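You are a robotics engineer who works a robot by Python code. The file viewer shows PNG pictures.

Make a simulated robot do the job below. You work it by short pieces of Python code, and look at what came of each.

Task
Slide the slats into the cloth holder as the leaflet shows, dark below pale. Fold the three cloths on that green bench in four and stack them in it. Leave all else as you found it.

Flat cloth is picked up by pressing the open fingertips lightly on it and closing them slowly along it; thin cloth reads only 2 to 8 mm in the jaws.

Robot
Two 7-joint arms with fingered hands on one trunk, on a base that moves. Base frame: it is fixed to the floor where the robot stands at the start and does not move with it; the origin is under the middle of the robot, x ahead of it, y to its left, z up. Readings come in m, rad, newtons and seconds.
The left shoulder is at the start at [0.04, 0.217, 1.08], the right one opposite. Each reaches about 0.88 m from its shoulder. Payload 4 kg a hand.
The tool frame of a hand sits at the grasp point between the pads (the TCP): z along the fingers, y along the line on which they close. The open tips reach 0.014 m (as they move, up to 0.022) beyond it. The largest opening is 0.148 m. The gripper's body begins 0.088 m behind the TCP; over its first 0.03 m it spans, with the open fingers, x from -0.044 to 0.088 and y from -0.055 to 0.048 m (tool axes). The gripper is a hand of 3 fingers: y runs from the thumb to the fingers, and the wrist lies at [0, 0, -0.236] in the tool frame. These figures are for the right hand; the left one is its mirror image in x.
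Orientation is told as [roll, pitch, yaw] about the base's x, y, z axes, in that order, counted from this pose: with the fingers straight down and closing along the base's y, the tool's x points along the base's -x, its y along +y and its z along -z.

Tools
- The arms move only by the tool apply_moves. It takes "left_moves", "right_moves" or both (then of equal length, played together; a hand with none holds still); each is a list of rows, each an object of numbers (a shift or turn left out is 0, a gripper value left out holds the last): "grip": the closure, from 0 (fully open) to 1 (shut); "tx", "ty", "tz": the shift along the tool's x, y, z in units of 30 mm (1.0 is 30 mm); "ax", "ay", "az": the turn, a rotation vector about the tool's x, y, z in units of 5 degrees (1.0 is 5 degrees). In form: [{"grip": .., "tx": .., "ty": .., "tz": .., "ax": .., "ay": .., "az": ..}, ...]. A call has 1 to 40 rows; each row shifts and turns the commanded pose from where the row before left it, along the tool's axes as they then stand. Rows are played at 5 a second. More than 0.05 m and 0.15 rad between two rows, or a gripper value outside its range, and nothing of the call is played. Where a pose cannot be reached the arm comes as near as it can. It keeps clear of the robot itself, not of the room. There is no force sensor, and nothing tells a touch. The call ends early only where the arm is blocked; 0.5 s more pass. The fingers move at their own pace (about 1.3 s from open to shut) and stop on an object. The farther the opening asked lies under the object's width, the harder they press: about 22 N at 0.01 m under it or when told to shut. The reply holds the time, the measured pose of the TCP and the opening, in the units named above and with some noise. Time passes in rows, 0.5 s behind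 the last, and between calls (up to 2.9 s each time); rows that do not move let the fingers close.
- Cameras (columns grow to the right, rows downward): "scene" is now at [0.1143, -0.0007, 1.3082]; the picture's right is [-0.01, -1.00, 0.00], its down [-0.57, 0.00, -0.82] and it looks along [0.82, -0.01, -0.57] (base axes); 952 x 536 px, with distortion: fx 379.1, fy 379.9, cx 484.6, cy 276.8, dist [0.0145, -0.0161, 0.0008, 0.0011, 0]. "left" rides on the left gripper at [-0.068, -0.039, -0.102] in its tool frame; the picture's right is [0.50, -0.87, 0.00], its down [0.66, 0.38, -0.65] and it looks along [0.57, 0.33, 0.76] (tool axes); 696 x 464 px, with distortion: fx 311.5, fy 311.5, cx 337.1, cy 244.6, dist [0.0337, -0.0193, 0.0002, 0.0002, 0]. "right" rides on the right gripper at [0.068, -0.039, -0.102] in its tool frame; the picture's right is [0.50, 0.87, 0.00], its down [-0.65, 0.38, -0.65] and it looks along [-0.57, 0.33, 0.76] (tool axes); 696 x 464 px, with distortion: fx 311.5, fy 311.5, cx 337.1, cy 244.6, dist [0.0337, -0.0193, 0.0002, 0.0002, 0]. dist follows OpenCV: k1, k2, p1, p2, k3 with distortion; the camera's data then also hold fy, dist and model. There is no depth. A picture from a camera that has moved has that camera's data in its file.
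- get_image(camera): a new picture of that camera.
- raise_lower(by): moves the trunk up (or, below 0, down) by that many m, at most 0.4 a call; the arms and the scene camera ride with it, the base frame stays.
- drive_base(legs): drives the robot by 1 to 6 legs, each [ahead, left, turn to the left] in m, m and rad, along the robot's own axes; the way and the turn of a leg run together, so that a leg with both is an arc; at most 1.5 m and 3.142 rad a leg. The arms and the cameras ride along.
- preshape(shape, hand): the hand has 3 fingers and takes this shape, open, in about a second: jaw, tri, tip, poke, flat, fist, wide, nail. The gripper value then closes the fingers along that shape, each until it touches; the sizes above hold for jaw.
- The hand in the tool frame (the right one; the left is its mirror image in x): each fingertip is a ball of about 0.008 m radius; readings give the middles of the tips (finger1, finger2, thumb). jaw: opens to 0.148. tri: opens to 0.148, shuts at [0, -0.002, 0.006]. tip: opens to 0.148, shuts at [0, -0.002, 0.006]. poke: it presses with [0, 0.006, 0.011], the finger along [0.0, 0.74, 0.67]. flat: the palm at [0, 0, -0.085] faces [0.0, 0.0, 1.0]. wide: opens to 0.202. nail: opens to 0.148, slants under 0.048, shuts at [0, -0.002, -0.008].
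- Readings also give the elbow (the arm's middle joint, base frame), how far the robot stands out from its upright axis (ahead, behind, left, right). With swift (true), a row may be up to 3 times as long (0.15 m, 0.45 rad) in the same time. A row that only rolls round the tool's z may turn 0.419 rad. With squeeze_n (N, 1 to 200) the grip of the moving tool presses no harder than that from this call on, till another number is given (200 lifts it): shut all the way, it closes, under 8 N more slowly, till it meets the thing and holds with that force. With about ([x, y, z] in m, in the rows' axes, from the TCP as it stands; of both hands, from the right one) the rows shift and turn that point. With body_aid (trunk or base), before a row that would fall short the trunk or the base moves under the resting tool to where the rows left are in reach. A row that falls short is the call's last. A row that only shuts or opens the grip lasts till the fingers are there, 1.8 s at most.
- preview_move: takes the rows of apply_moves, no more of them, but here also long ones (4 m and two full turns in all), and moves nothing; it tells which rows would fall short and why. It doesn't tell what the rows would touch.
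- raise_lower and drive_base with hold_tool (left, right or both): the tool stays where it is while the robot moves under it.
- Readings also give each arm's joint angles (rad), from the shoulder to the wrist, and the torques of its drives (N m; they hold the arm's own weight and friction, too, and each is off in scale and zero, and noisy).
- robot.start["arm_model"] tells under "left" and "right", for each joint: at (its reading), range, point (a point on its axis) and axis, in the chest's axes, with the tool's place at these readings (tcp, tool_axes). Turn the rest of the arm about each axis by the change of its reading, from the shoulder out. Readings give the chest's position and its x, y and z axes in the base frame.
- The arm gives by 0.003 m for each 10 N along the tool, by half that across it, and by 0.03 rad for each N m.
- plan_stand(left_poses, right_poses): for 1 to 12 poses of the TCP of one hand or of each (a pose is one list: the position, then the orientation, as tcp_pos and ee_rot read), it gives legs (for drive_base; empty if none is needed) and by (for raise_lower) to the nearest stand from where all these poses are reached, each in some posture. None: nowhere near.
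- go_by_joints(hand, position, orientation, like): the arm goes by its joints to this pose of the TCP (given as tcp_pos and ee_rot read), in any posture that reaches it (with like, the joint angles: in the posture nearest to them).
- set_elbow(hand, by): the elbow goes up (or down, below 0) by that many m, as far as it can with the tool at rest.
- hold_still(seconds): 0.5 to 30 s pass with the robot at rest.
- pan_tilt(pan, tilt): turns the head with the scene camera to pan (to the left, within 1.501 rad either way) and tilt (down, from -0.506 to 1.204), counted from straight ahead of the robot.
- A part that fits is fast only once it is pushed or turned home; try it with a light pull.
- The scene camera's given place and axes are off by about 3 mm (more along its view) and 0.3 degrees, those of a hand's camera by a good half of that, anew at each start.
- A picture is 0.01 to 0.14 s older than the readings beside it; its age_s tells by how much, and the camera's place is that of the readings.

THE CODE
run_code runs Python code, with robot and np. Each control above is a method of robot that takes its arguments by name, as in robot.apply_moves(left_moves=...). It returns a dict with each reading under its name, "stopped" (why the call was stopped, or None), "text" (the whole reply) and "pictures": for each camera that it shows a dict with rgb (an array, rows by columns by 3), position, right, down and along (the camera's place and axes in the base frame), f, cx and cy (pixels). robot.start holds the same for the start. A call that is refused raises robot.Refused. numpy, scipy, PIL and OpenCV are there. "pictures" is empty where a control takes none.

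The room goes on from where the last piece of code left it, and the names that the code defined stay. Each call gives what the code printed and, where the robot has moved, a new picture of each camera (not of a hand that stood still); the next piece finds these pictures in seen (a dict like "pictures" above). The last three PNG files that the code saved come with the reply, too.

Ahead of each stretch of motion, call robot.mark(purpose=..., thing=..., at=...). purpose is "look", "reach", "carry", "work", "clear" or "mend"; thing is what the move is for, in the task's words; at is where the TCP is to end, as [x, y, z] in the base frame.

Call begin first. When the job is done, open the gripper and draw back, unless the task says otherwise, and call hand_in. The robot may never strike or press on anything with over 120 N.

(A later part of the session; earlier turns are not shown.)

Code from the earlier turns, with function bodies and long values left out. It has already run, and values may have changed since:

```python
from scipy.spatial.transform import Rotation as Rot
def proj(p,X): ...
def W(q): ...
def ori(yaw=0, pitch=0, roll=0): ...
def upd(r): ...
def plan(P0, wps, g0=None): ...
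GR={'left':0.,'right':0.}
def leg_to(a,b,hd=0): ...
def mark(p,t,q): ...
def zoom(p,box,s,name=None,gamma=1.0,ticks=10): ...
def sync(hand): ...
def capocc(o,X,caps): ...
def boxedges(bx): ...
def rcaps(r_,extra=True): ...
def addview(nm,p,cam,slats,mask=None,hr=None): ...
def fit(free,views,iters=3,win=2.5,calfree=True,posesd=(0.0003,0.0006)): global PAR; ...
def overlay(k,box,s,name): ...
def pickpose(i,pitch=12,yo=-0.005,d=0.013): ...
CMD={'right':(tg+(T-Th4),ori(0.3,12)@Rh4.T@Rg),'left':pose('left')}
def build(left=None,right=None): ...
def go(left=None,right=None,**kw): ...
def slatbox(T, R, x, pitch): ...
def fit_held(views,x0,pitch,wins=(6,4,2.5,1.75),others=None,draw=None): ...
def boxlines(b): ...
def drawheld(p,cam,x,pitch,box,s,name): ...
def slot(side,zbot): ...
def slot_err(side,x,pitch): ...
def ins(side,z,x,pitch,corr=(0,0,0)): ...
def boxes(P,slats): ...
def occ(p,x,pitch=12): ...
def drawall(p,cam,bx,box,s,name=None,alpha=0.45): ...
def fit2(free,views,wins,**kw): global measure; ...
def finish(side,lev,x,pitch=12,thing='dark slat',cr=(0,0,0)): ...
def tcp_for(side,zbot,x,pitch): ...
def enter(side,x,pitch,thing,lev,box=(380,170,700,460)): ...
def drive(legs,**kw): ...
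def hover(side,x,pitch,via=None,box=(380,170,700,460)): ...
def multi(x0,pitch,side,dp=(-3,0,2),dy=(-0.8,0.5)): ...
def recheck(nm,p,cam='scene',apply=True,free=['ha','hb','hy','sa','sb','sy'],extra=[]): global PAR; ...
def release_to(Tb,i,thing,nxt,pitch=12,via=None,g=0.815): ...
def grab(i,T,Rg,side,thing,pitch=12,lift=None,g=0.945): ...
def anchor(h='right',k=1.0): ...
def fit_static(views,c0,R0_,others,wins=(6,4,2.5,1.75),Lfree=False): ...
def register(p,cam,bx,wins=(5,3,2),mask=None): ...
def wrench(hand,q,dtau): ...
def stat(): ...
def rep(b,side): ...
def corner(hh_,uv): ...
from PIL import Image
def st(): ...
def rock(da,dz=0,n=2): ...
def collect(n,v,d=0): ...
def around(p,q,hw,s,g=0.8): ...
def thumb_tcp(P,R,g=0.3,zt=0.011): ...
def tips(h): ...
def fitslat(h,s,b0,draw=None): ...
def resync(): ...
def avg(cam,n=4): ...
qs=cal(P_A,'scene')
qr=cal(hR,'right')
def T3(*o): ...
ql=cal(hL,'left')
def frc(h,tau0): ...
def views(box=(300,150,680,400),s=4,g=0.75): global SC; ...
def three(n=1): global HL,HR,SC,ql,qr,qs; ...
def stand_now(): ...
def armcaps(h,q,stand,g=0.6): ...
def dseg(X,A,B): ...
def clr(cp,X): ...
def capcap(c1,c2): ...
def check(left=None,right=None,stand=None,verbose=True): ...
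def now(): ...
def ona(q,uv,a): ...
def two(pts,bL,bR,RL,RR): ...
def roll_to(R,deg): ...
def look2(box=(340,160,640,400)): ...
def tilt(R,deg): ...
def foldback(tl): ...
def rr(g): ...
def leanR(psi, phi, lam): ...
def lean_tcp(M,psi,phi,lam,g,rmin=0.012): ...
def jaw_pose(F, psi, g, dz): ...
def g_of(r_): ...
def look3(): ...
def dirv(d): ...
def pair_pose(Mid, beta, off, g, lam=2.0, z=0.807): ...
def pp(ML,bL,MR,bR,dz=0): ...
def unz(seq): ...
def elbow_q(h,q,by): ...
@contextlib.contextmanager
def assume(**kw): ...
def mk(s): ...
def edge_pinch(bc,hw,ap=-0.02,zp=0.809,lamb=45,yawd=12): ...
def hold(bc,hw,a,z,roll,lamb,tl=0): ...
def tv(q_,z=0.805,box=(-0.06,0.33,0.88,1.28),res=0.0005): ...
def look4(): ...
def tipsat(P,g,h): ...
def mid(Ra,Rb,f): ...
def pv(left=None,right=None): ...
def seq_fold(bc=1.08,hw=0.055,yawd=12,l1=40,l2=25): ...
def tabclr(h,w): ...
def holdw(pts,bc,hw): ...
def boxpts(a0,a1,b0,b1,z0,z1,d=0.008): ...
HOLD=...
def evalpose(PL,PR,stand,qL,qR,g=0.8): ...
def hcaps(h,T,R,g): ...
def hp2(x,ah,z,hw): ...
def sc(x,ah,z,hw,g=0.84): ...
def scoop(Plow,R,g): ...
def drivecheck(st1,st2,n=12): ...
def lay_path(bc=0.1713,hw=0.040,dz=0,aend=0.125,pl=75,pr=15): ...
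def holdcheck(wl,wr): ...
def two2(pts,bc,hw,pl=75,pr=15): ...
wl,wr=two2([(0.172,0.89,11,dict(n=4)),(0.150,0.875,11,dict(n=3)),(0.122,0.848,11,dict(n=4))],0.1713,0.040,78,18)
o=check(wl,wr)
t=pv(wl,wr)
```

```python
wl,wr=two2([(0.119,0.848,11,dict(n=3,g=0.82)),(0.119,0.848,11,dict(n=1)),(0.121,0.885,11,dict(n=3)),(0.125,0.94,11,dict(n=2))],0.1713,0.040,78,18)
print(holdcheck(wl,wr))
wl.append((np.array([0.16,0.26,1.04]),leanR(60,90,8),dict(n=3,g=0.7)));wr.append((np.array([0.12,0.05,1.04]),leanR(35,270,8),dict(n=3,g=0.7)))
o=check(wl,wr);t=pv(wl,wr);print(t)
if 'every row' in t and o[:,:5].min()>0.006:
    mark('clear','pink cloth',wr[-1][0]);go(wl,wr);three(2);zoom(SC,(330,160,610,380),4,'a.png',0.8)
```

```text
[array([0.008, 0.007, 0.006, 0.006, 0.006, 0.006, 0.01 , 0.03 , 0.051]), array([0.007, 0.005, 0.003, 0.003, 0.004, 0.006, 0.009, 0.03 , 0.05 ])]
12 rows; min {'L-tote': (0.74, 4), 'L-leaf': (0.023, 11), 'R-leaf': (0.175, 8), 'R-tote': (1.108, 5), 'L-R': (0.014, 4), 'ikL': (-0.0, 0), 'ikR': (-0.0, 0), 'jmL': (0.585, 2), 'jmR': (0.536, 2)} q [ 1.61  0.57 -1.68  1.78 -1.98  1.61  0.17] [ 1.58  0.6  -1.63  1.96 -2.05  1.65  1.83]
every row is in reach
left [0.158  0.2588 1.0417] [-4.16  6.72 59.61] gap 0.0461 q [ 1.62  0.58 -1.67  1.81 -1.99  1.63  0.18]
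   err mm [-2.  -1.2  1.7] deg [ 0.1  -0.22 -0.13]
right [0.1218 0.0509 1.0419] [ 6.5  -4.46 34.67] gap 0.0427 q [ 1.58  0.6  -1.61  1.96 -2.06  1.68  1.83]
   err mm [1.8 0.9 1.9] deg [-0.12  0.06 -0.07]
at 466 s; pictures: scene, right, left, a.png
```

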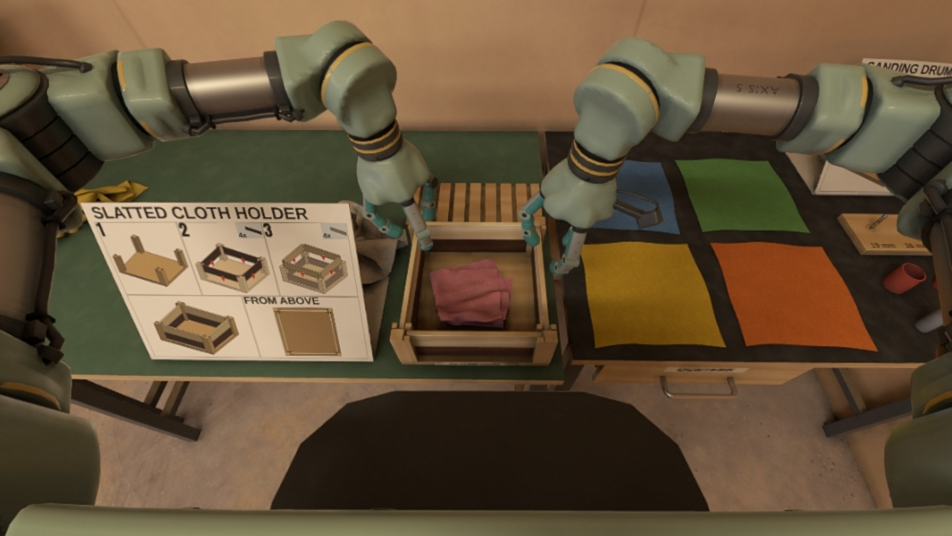

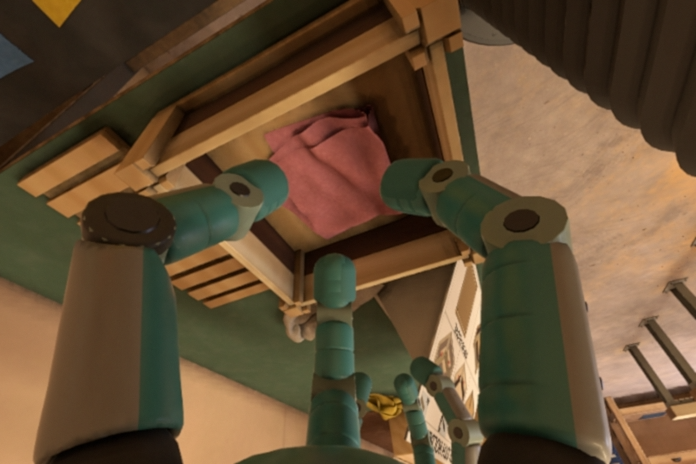

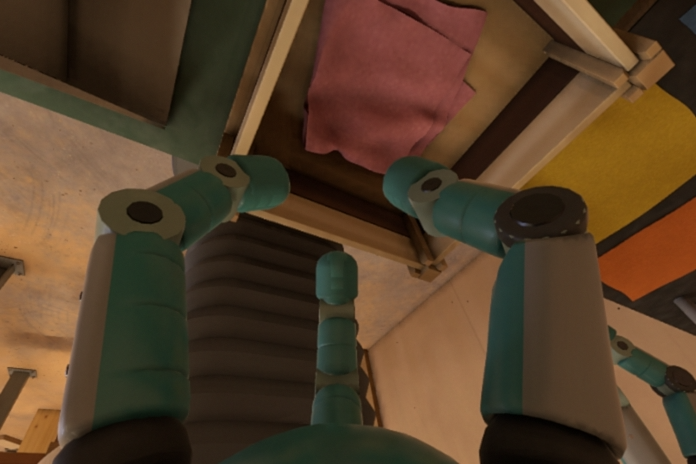

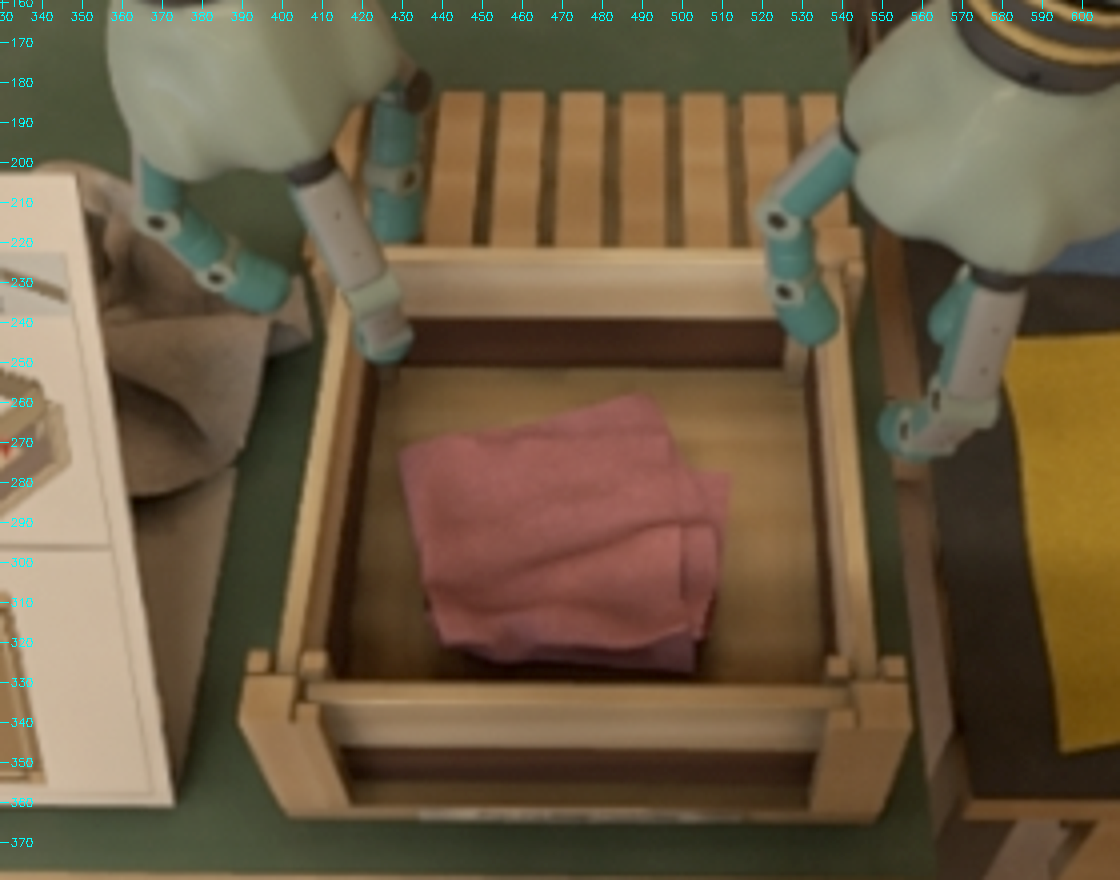

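```python
three(4)
box=(0.04,0.30,0.04,0.30)
Image.fromarray(np.hstack([tv(q_,0.822,box,0.0005) for q_ in(qs,ql,qr)])).save('a.png')
zoom(HL,(280,0,520,190),5,'b.png',0.7);zoom(HR,(250,90,420,250),6,'c.png',0.7)
```

```text
at 466 s; pictures: a.png, b.png, c.png
```

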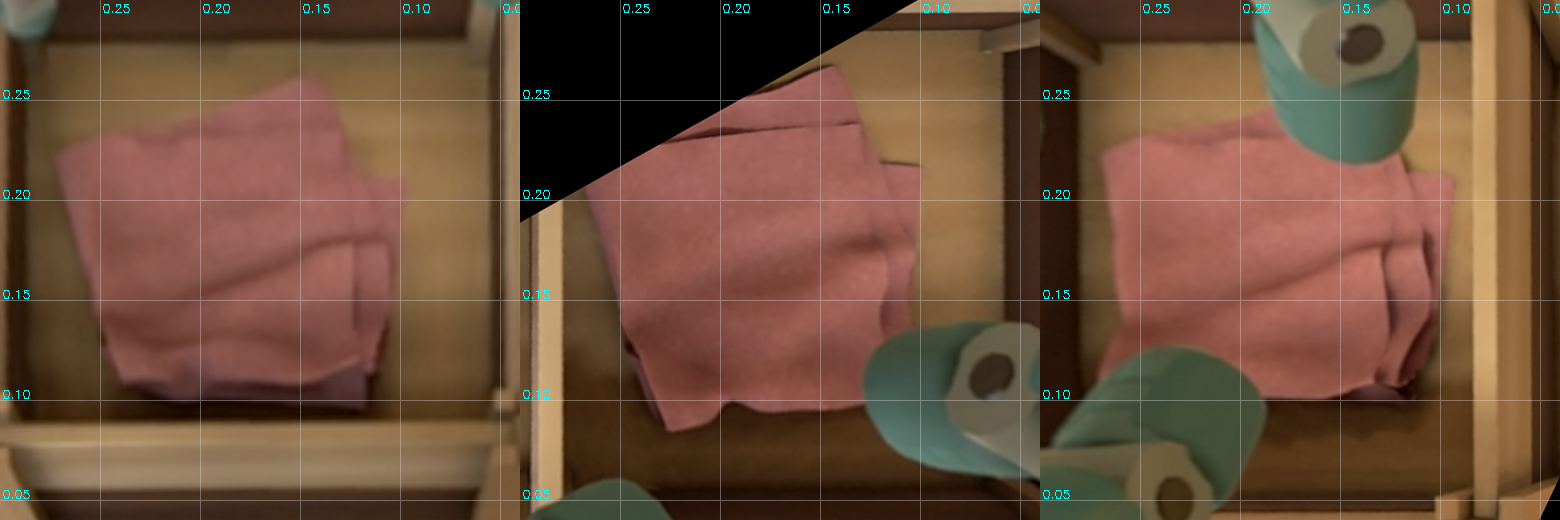

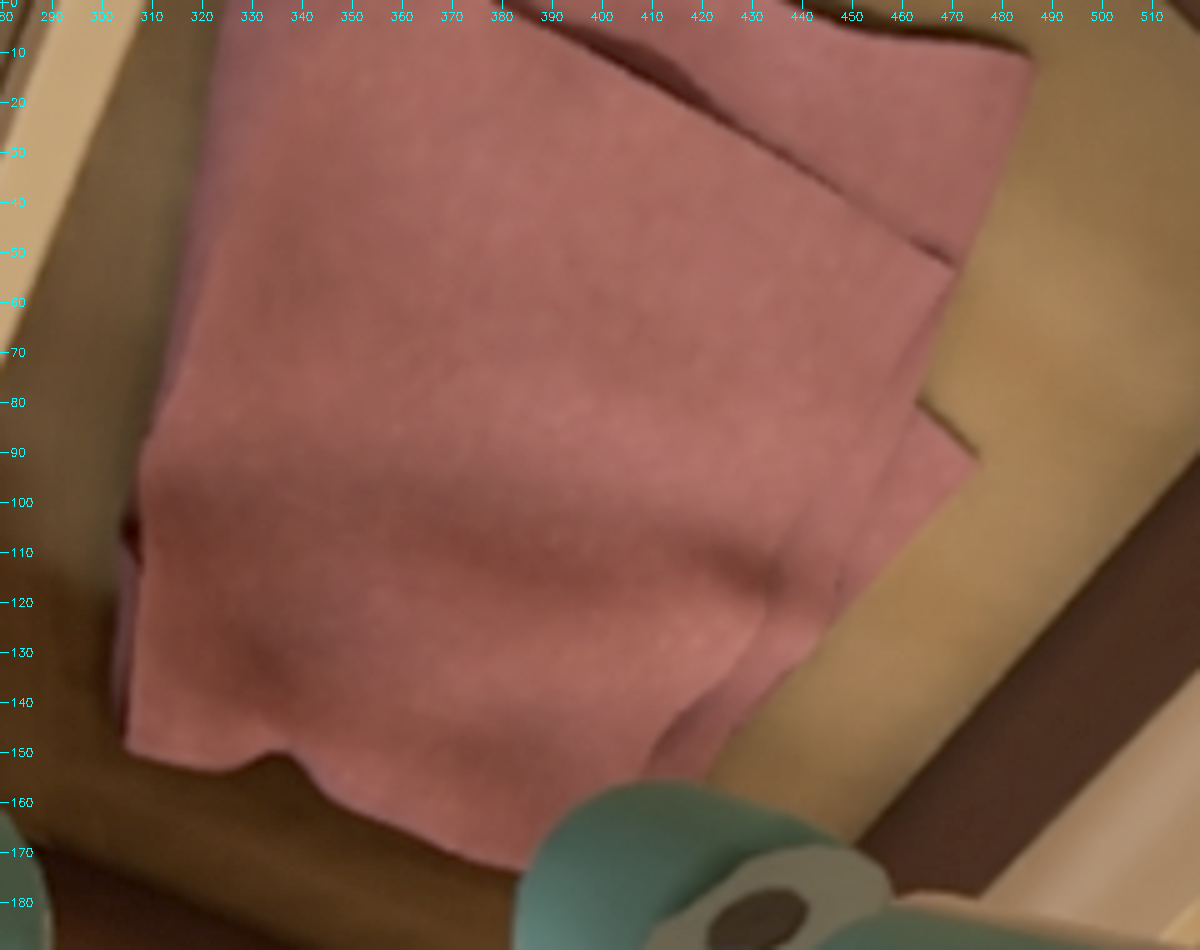

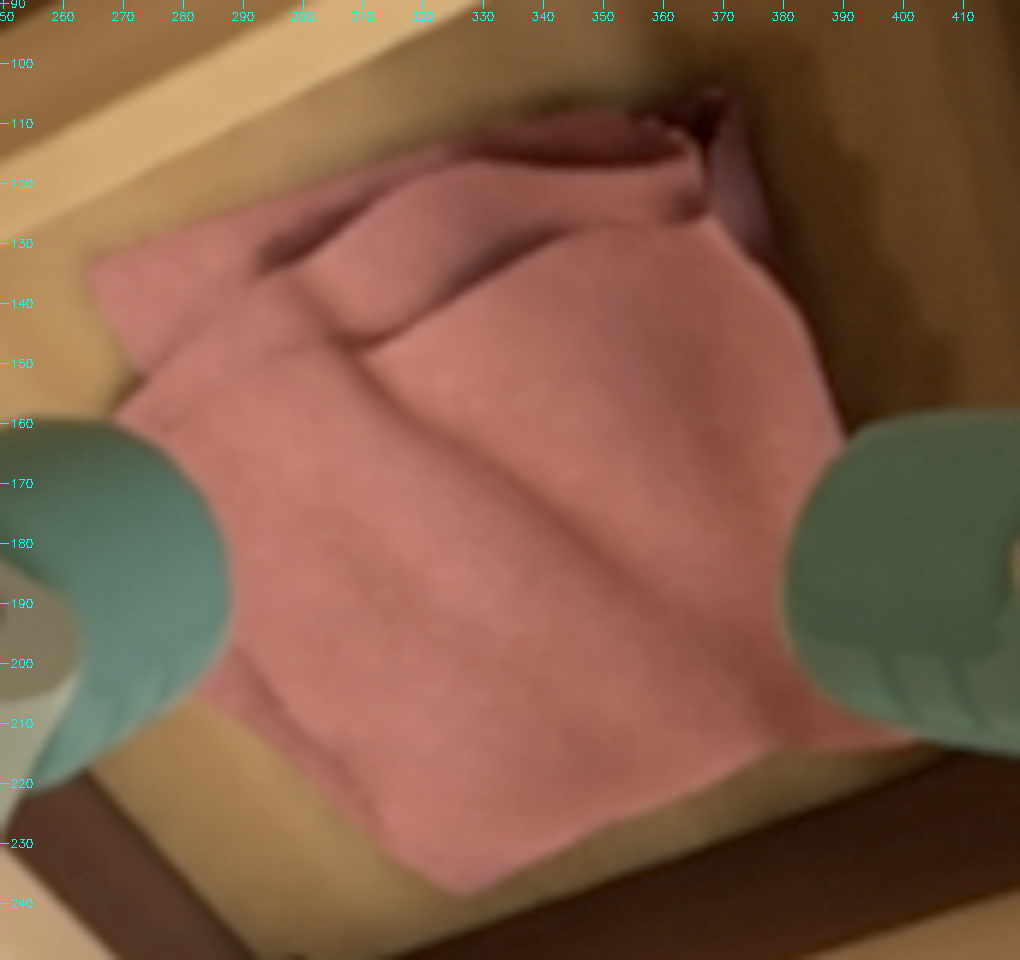

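```python
print('crease top',T3((qs,(501,318)),(qr,(367,126))),'left',T3((qs,(441,320)),(ql,(305,149))))
print('corners',T3((qs,(512,278.5)),(ql,(475,91)),(qr,(263.5,134))),T3((qs,(490,257.5)),(ql,(486,11))))
wr=[(np.array([0.115,0.13,0.97]),ori(70,0),dict(n=5,g=0.62)),(np.array([0.113,0.153,0.89]),ori(90,0),dict(n=4))]
wl=[(np.array([0.06,0.31,1.09]),ori(20,0)@np.eye(3),dict(n=4)),(np.array([0.05,0.33,1.10]),leanR(-10,90,35),dict(n=5,g=0.66))]
o=check(wl,wr);t=pv(wl,wr);print(t);print(holdcheck(wl,wr))
if 'every row' in t and o[:,:5].min()>0.012:
    mark('mend','pink cloth',wr[-1][0]);go(wl,wr);three(2);zoom(SC,(330,160,610,380),4,'a.png',0.8)
```

```text
crease top (array([0.1077, 0.1225, 0.8409]), [array([-0.3, -0.5]), array([ 0.5, -1.2])]) left (array([0.0968, 0.2339, 0.8487]), [array([ 0.3, -0.1]), array([-0.6, -0.1])])
corners (array([0.2155, 0.0963, 0.8139]), [array([ 0.2, -0.3]), array([-2. ,  0.8]), array([-1. ,  0.1])]) (array([0.2672, 0.1428, 0.8187]), [array([ 0.5, -0.6]), array([-2.1,  0.3])])
9 rows; min {'L-tote': (0.654, 8), 'L-leaf': (0.032, 0), 'R-leaf': (0.135, 8), 'R-tote': (1.068, 8), 'L-R': (0.073, 4), 'ikL': (-0.0, 8), 'ikR': (-0.0, 0), 'jmL': (0.265, 5), 'jmR': (0.582, 8)} q [ 1.6   1.16 -1.58  2.18 -1.55  1.26 -1.18] [ 1.42  0.18 -1.9   1.65 -2.17  1.46  1.12]
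every row is in reach
[array([0.127, 0.141, 0.152, 0.164, 0.165, 0.165, 0.165, 0.166, 0.166]), array([0.101, 0.088, 0.078, 0.07 , 0.059, 0.044, 0.034, 0.03 , 0.028])]
Traceback (most recent call last):
  File "code196", line 7, in <module>
    mark('mend','pink cloth',wr[-1][0]);go(wl,wr);three(2);zoom(SC,(330,160,610,380),4,'a.png',0.8)
                                        ~~^^^^^^^
  File "code19", line 16, in go
    r=upd(robot.apply_moves(**{k:v[i:i+40] for k,v in out.items()},**kw))
          ~~~~~~~~~~~~~~~~~^^^^^^^^^^^^^^^^^^^^^^^^^^^^^^^^^^^^^^^^^^^^^
Refused: row 1 steps farther than a row can; nothing moved
at 466 s; pictures: scene
```

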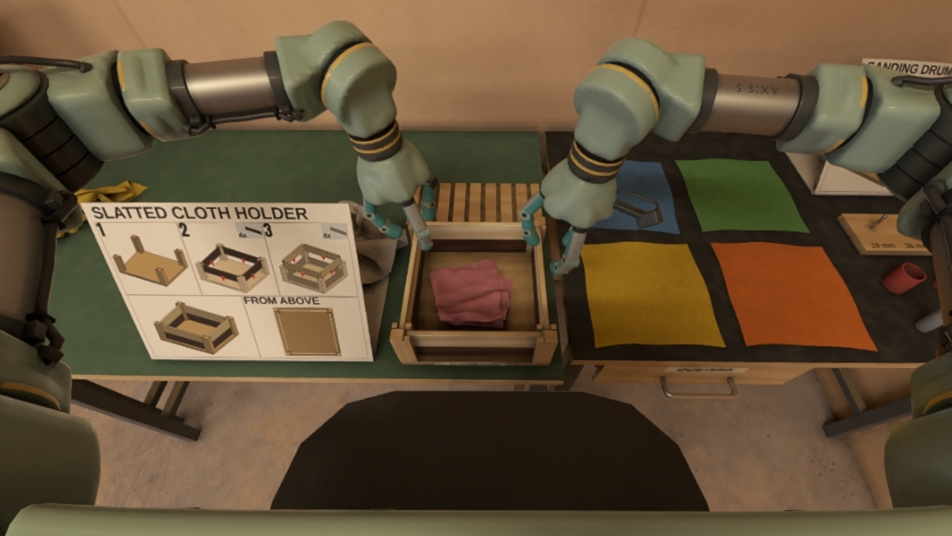

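```python
def fixn(left=None,right=None,vmax=0.046,wmax=0.145):
    # raise the row counts where needed, alike for both hands
    ws=[(h,w) for h,w in(('left',left),('right',right)) if w is not None];cur={h:CMD[h] for h,_ in ws}
    for i in range(max(len(w) for _,w in ws)):
        n=0
        for h,w in ws:
            if i>=len(w): continue
            T=cur[h][0] if w[i][0] is None else np.array(w[i][0],float);R=cur[h][1] if w[i][1] is None else w[i][1]
            n=max(n,w[i][2].get('n',1),int(np.ceil(np.linalg.norm(T-cur[h][0])/w[i][2].get('v',vmax))),int(np.ceil(np.linalg.norm(Rot.from_matrix(cur[h][1].T@R).as_rotvec())/wmax)));cur[h]=(T,R)
        for h,w in ws:
            if i<len(w): w[i][2]['n']=n
def run(purpose,thing,wl=None,wr=None,minclr=0.012,hold_min=None,dry=False,at=None,**kw):
    fixn(wl,wr);o=check(wl,wr);t=pv(wl,wr);ok='every row' in t and o[:,:5].min()>minclr
    if not 'every row' in t: print(t)
    if hold_min is not None:
        hm=[min(clr(hcaps(h,*P,0.6 if w is None else min(GR[h],w[-1][2].get('g',1))),HOLD) for P in plan(CMD[h],w,GR[h])[0]) for h,w in(('left',wl),('right',wr)) if w is not None];print('holder',np.round(hm,3));ok=ok and min(hm)>hold_min
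    if dry or not ok: print('NOT RUN' if not ok else 'dry ok');return False
    w=wr if wr is not None else wl
    if at is None: at=[x[0] for x in w if x[0] is not None];at=at[-1] if at else CMD['right' if wr is not None else 'left'][0]
    mark(purpose,thing,at);r=go(wl,wr,**kw);three(2);return not r['bad']
run('mend','pink cloth',wl,wr,hold_min=0.01);zoom(SC,(330,160,610,380),4,'a.png',0.8);
```

```text
11 rows; min {'L-tote': (0.654, 10), 'L-leaf': (0.029, 0), 'R-leaf': (0.135, 10), 'R-tote': (1.068, 10), 'L-R': (0.063, 4), 'ikL': (-0.0, 10), 'ikR': (-0.0, 0), 'jmL': (0.263, 7), 'jmR': (0.582, 10)} q [ 1.6   1.16 -1.58  2.18 -1.55  1.26 -1.18] [ 1.42  0.18 -1.9   1.65 -2.17  1.46  1.12]
holder [0.124 0.029]
left [0.0478 0.3316 1.1009] [-34.73  -5.62  -8.43] gap 0.0509 q [ 1.59  1.17 -1.57  2.2  -1.55  1.27 -1.17]
   err mm [-2.2  1.6  0.9] deg [-0.13  0.12 -0.22]
right [0.1132 0.1543 0.8901] [-0.31  0.16 90.17] gap 0.0546 q [ 1.44  0.18 -1.91  1.66 -2.17  1.45  1.13]
   err mm [0.2 1.3 0.1] deg [-0.16 -0.31  0.17]
at 469 s; pictures: scene, right, left, a.png
```

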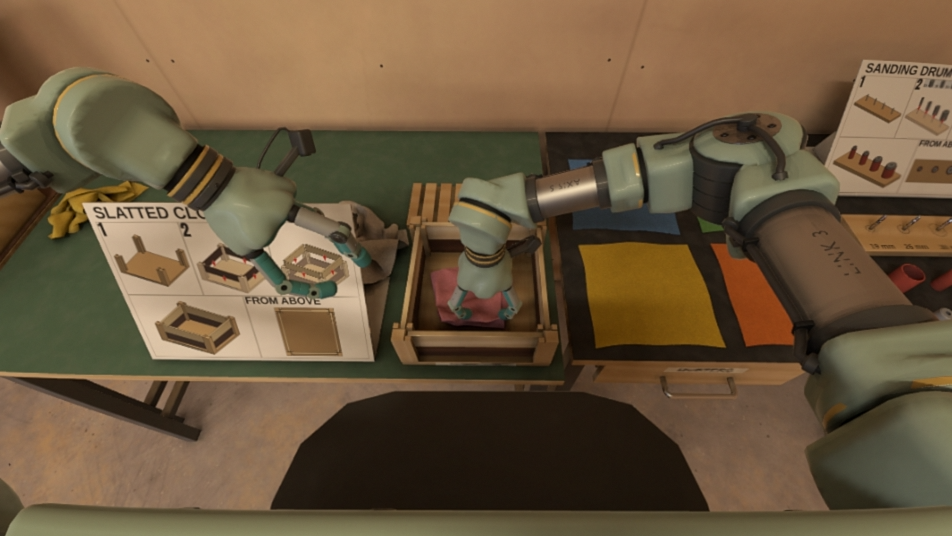

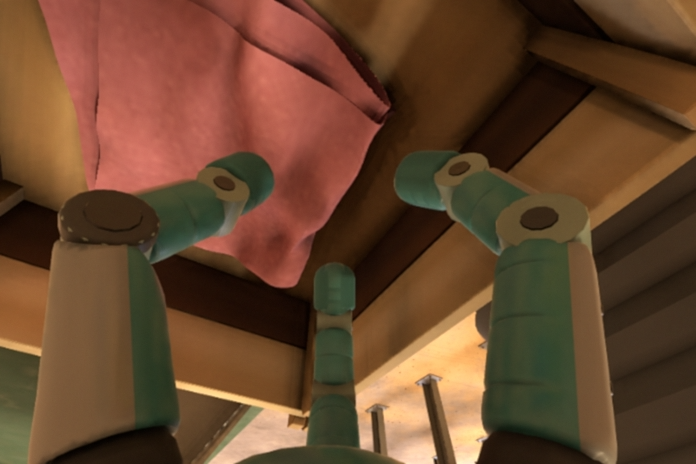

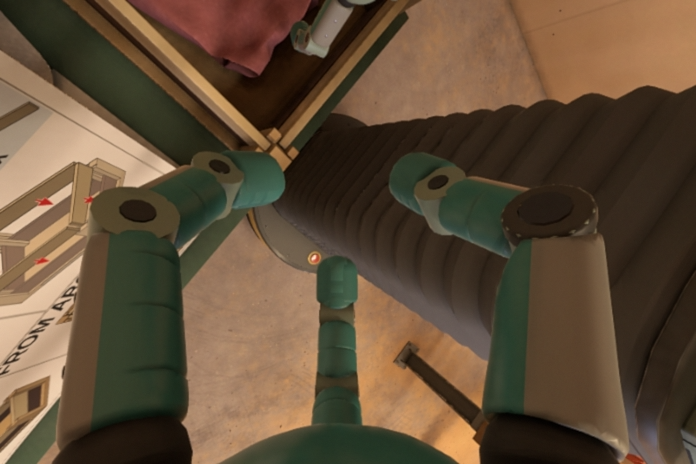

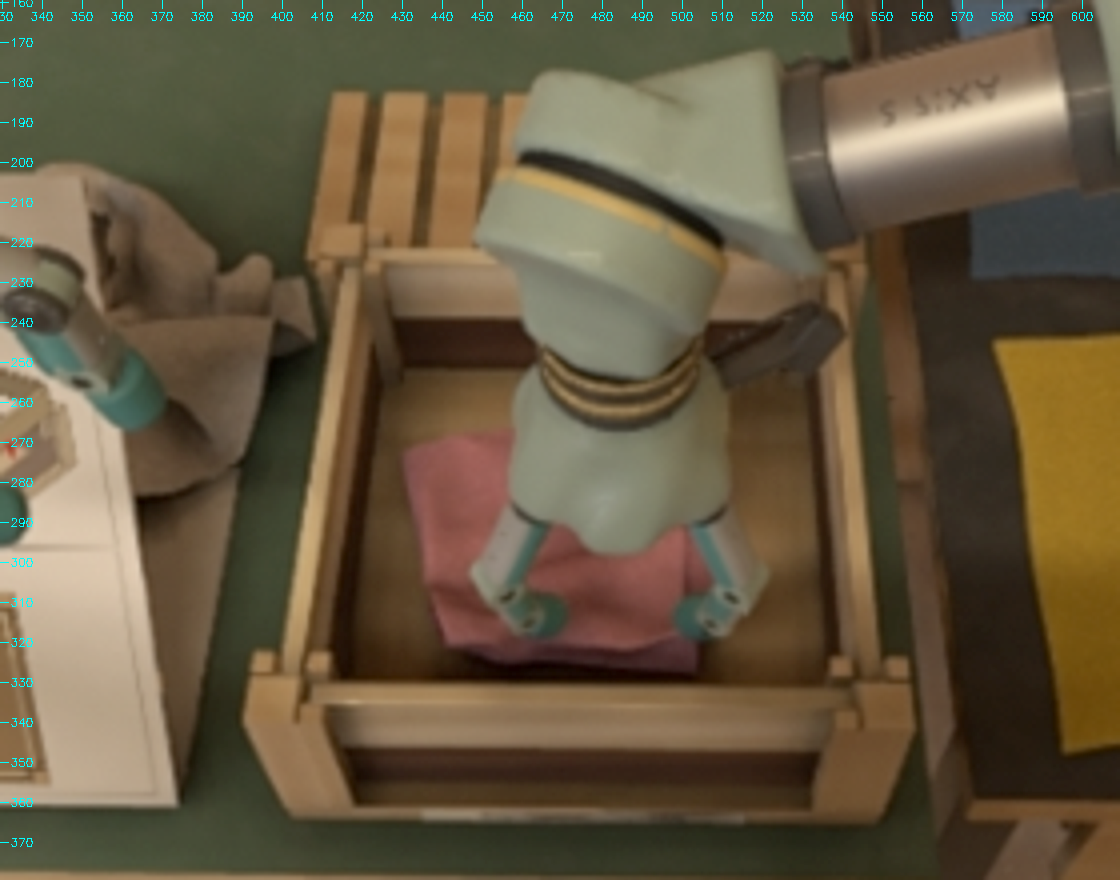

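```python
wr=[(np.array([0.105,0.160,0.865]),None,dict(n=2,g=0.6)),(np.array([0.105,0.160,0.837]),None,dict(n=2)),(np.array([0.108,0.160,0.837]),None,dict(n=6,g=1)),(None,None,dict(n=2)),(np.array([0.135,0.160,0.90]),None,dict(n=4)),(np.array([0.15,0.155,0.975]),None,dict(n=3))]
print(holdcheck(wr,wr)[1])
run('mend','pink cloth',None,wr);zoom(SC,(330,160,610,380),4,'a.png',0.8);
```

```text
[0.021 0.012 0.012 0.012 0.013 0.014 0.015 0.016 0.017 0.018 0.018 0.018 0.025 0.032 0.042 0.055 0.072 0.087 0.102]
19 rows; min {'L-tote': (0.651, 0), 'L-leaf': (0.09, 0), 'R-leaf': (0.127, 3), 'R-tote': (1.061, 3), 'L-R': (0.082, 1), 'ikL': (0.0, 0), 'ikR': (-0.0, 16), 'jmL': (0.31, 0), 'jmR': (0.548, 9)} q [ 1.59  1.17 -1.57  2.2  -1.55  1.27 -1.17] [ 1.59  0.19 -1.85  1.59 -2.01  1.55  0.96]
right [0.1485 0.1535 0.9767] [-0.36  0.17 90.29] gap 0.0159 q [ 1.6   0.19 -1.84  1.62 -2.03  1.55  0.98]
   err mm [-1.5 -1.5  1.7] deg [-0.17 -0.36  0.29]
at 477 s; pictures: scene, right, a.png
```

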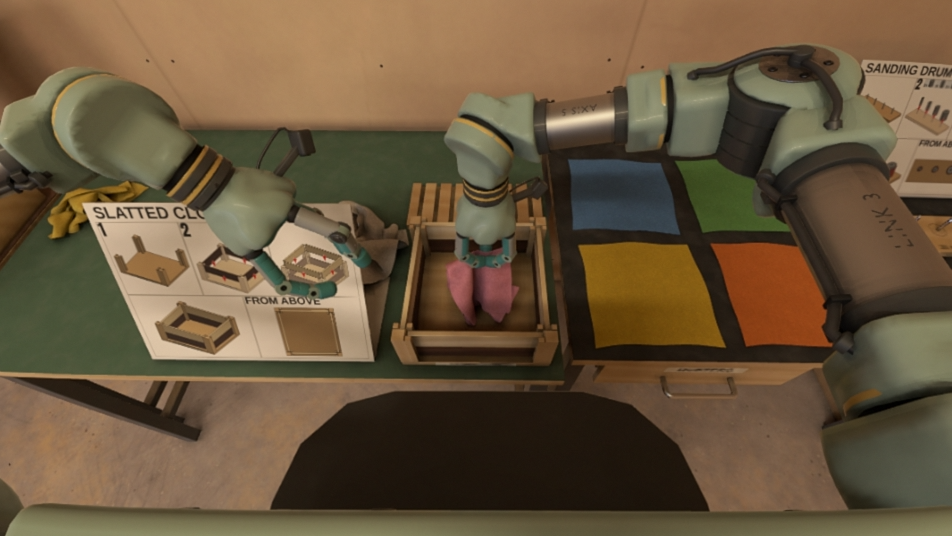

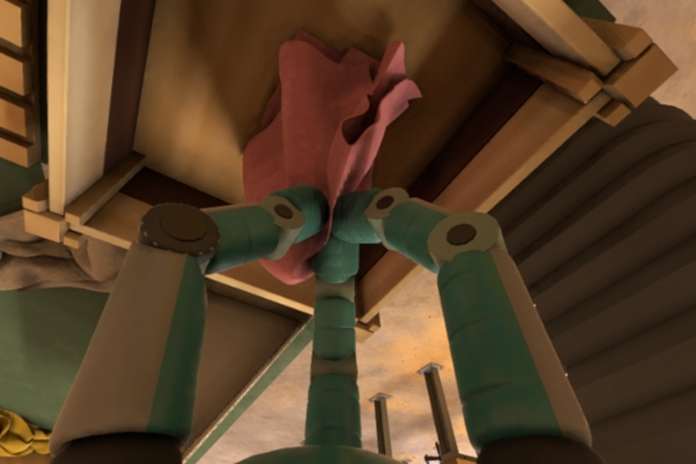

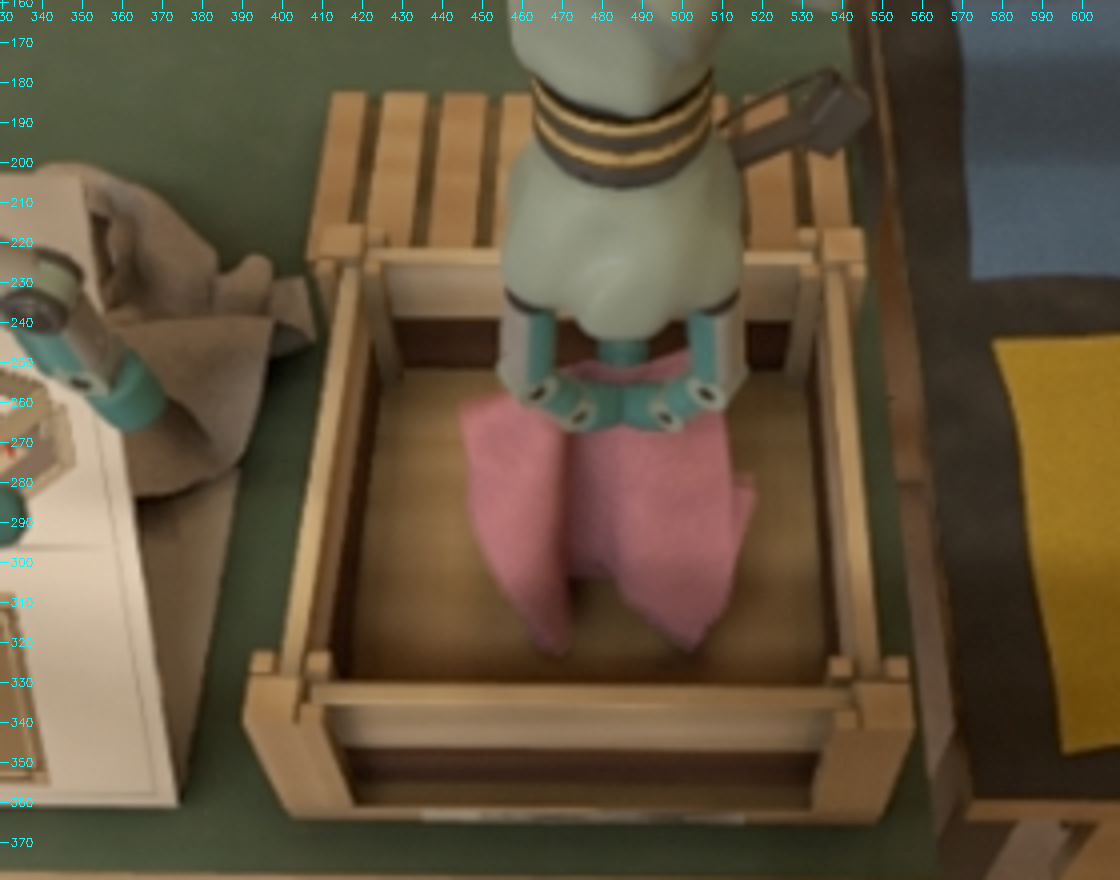

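```python
wr=[(np.array([0.14,0.12,1.08]),leanR(50,270,5),dict(n=6)),(np.array([0.13,0.10,1.17]),leanR(0,270,12),dict(n=7))]
run('mend','pink cloth',None,wr);robot.hold_still(seconds=0.5) if False else None
zoom(SC,(400,100,640,330),4.5,'a.png',0.8);Image.fromarray(HL['rgb']).save('b.png')
```

```text
13 rows; min {'L-tote': (0.651, 0), 'L-leaf': (0.091, 0), 'R-leaf': (0.144, 0), 'R-tote': (1.078, 0), 'L-R': (0.122, 0), 'ikL': (0.0, 0), 'ikR': (-0.0, 0), 'jmL': (0.309, 0), 'jmR': (0.622, 0)} q [ 1.6   1.17 -1.56  2.2  -1.55  1.27 -1.17] [ 1.75  0.49 -1.44  1.82 -1.91  1.85  2.36]
right [0.1303 0.0999 1.1708] [11.86 -0.17  0.08] gap 0.0158 q [ 1.75  0.48 -1.44  1.83 -1.91  1.86  2.37]
   err mm [ 0.3 -0.1  0.8] deg [-0.14 -0.17  0.07]
at 483 s; pictures: scene, right, a.png, b.png
```

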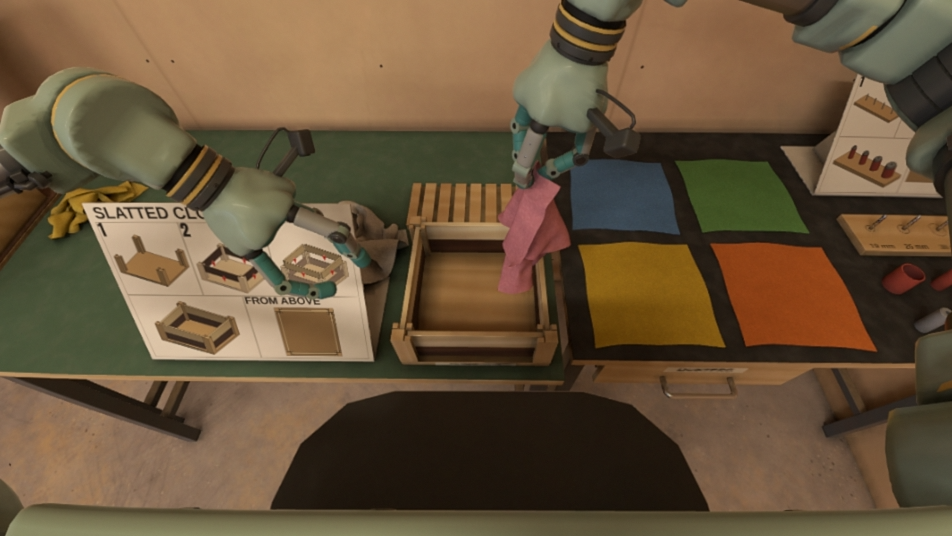

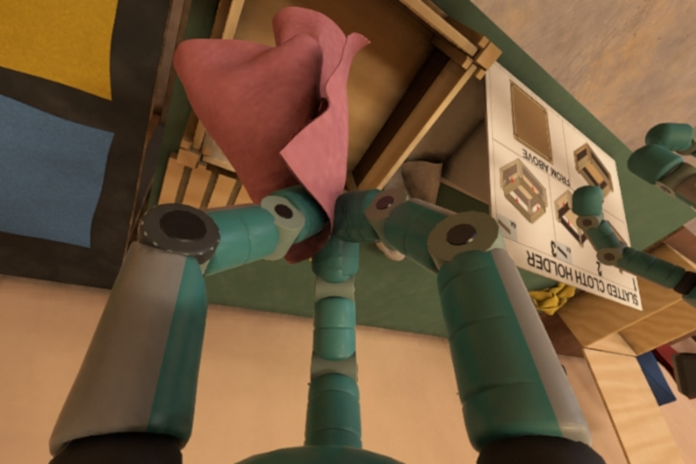

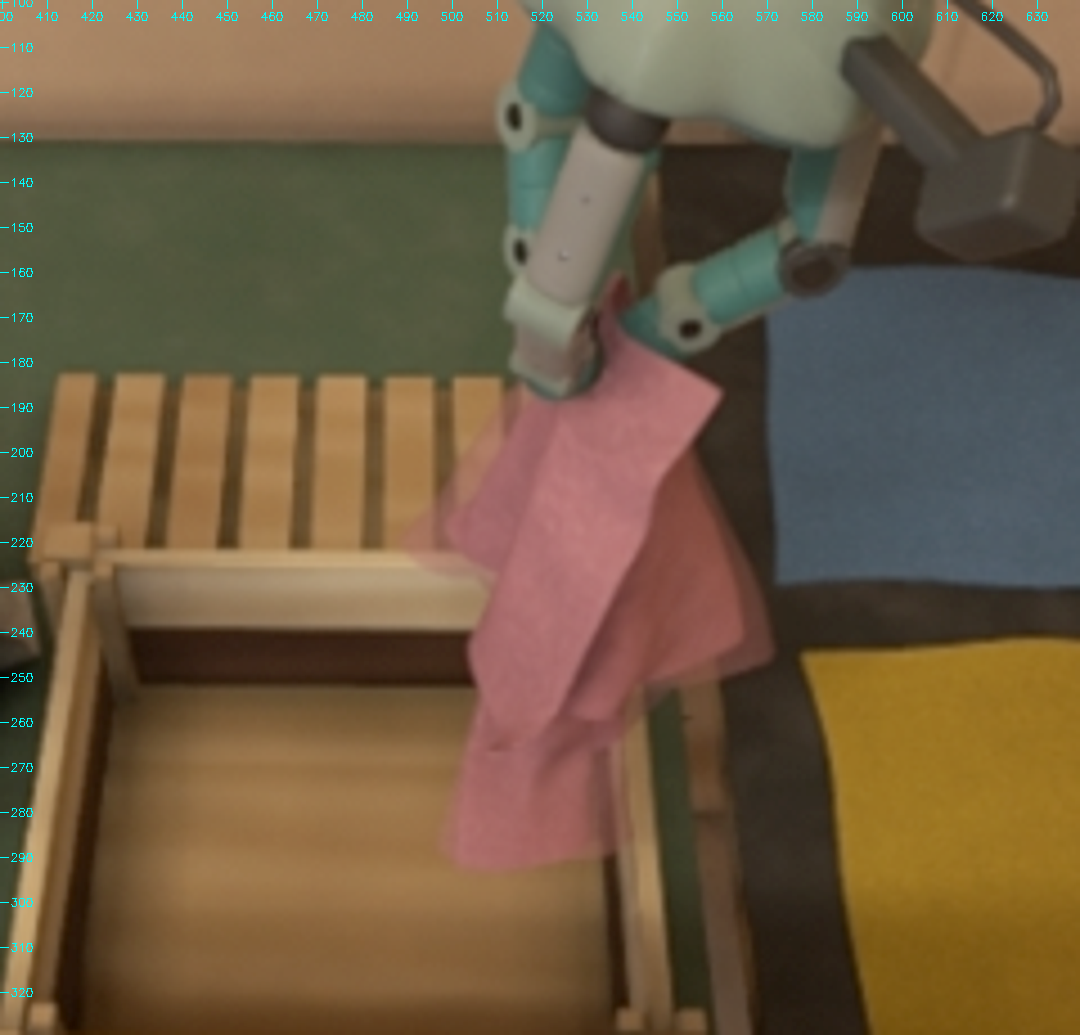

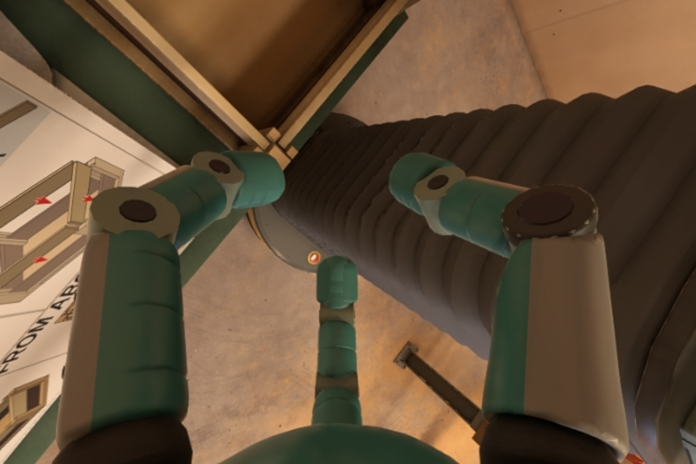

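```python
three(1);A_=zoom(SC,(470,150,600,310),6,None,0.8);three(1);B_=zoom(SC,(470,150,600,310),6,None,0.8)
Image.fromarray(np.hstack([A_,B_])).save('a.png');zoom(HR,(150,0,420,240),4,'b.png',0.8);
```

```text
at 483 s; pictures: a.png, b.png
```

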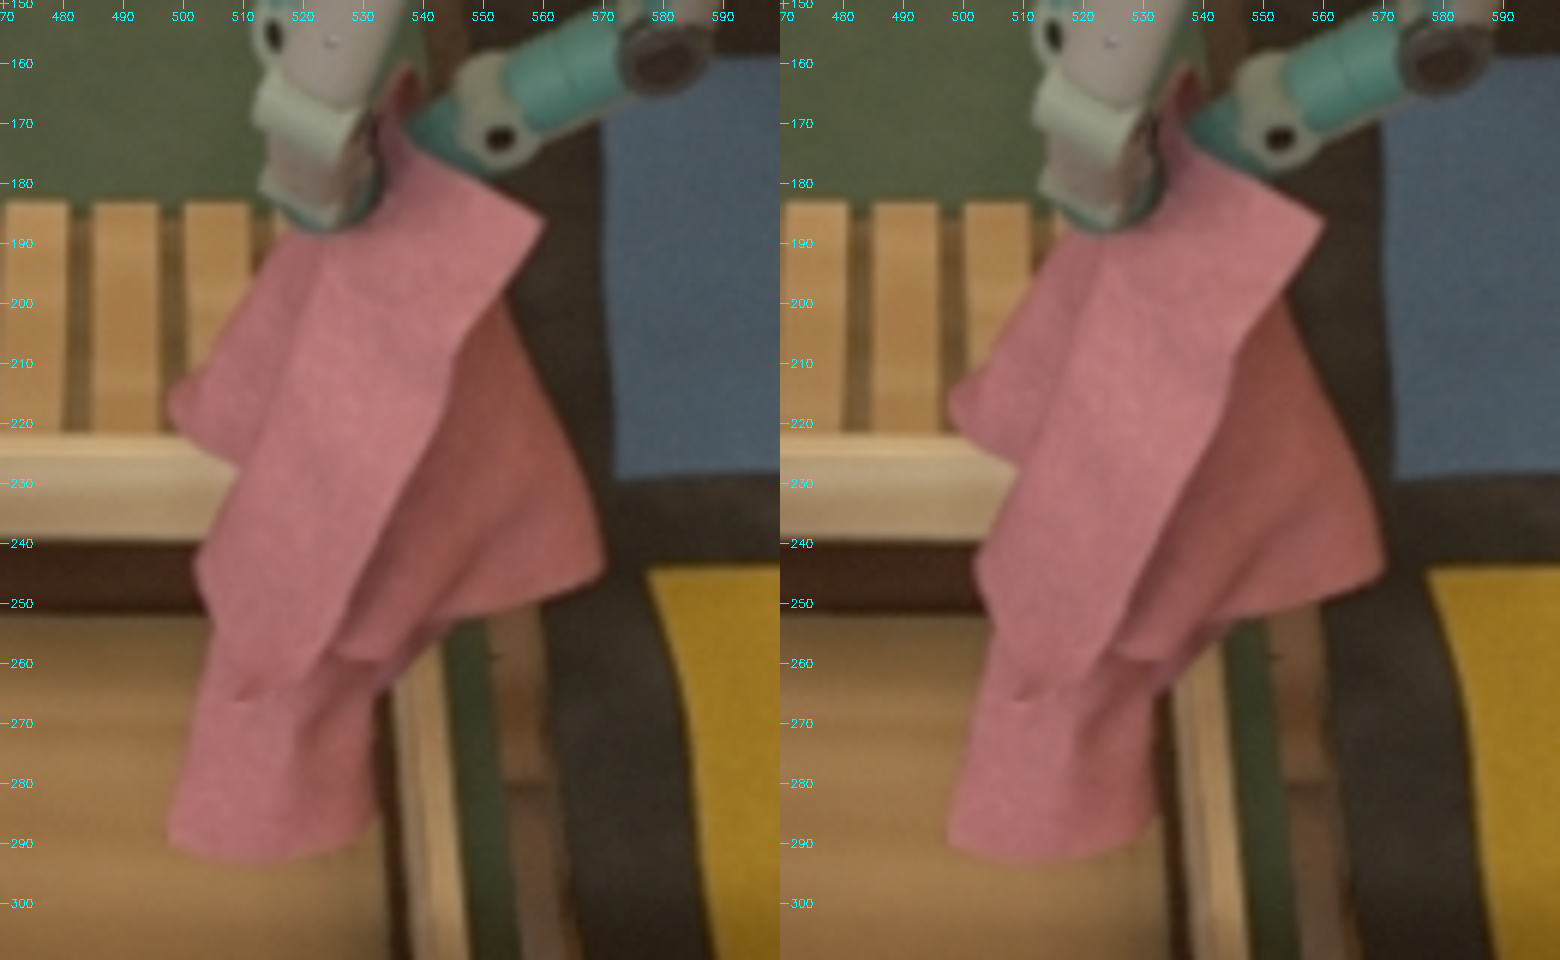

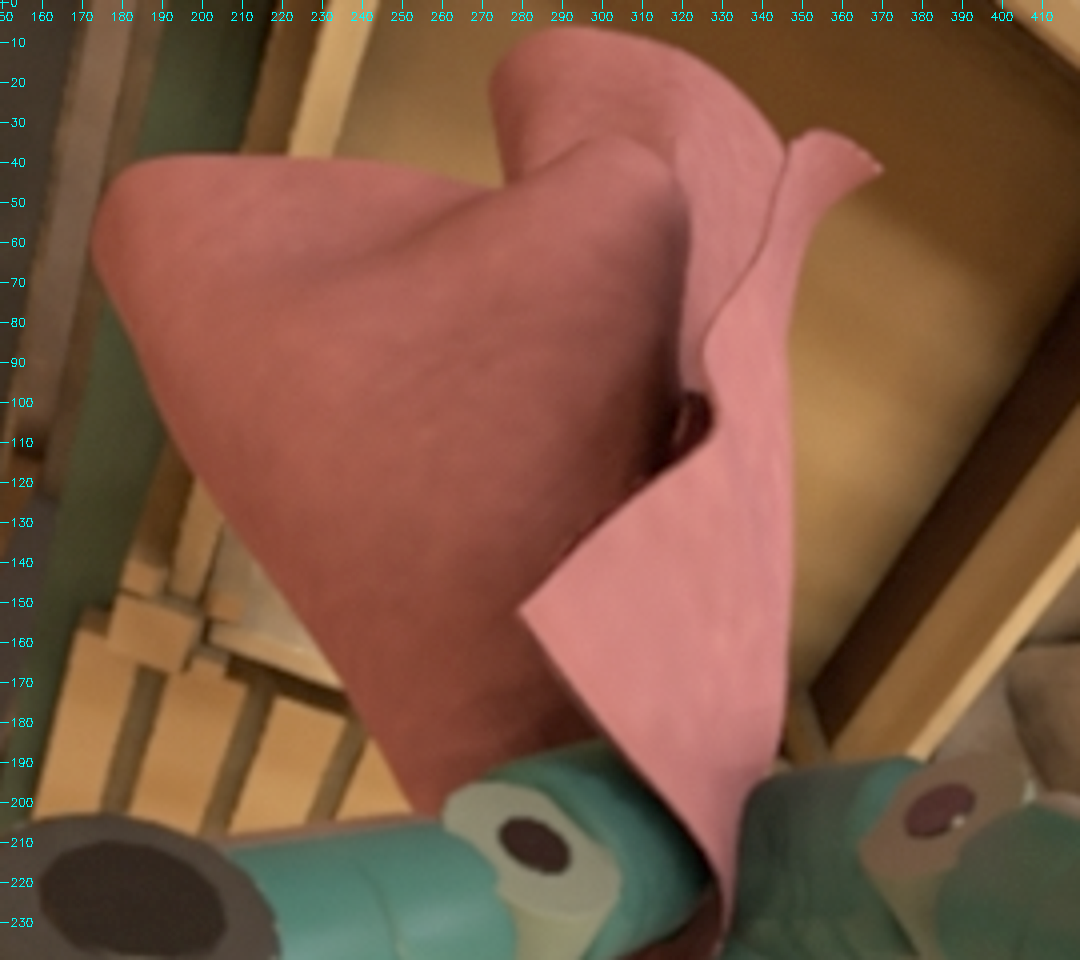

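```python
print('kink',T3((qs,(560.5,186.5)),(qr,(279,152))))
print('cA',T3((qs,(509,266.5)),(qr,(370,42))),T3((qs,(502,244)),(qr,(370,42))),T3((qs,(509,266.5)),(qr,(354,32))))
print('cB',T3((qs,(528,260)),(qr,(304,34))))
print('lobe',T3((qs,(570,245)),(qr,(175,50))),T3((qs,(512,294)),(qr,(295,6))))
print(tips('right').round(3))
```

```text
kink (array([0.1051, 0.0651, 1.1751]), [array([-0.1, -0.1]), array([-0.2, -0.5])])
cA (array([0.0791, 0.1191, 1.0498]), [array([-0.2, -0.2]), array([-0.2, -0.7])]) (array([0.0829, 0.1195, 1.0828]), [array([7.8, 5.7]), array([11.1, 24.8])]) (array([0.0829, 0.1149, 1.0399]), [array([2.3, 1.7]), array([3.1, 7.1])])
cB (array([0.0982, 0.0878, 1.0371]), [array([1.6, 1. ]), array([2.6, 4.7])])
lobe (array([0.1492, 0.0195, 1.0121]), [array([-0.4, -0.1]), array([-0.9, -0.9])]) (array([0.1034, 0.099 , 0.9277]), [array([4.6, 2.3]), array([ 6.7, 10.4])])
[[0.126 0.103 1.17 ]
 [0.135 0.103 1.17 ]
 [0.13  0.09  1.165]]
at 483 s; pictures: none, as the robot has not moved
```

```python
wl=[(np.array([0.055,0.205,1.07]),leanR(50,105,62),dict(n=6,g=0.62))]
run('mend','pink cloth',wl,None);zoom(SC,(400,130,640,330),4.5,'a.png',0.8);Image.fromarray(HL['rgb']).resize((1392,928),Image.BICUBIC).save('b.png');print(proj(ql,W([0.0791,0.1191,1.0498])))
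```

```text
8 rows; min {'L-tote': (0.632, 7), 'L-leaf': (0.066, 7), 'R-leaf': (0.259, 0), 'R-tote': (1.184, 0), 'L-R': (0.1, 7), 'ikL': (-0.0, 6), 'ikR': (0.0, 0), 'jmL': (0.173, 7), 'jmR': (0.635, 0)} q [ 1.2   1.04 -1.54  2.34 -1.99  0.48  0.45] [ 1.75  0.48 -1.44  1.83 -1.91  1.86  2.37]
left [0.0513 0.2063 1.0688] [-56.96  30.47  33.29] gap 0.0566 q [ 1.18  1.06 -1.52  2.37 -2.03  0.49  0.48]
   err mm [-3.7  1.3 -1.2] deg [0.01 0.06 0.07]
[379.6883 135.926 ]
at 486 s; pictures: scene, left, a.png, b.png
```

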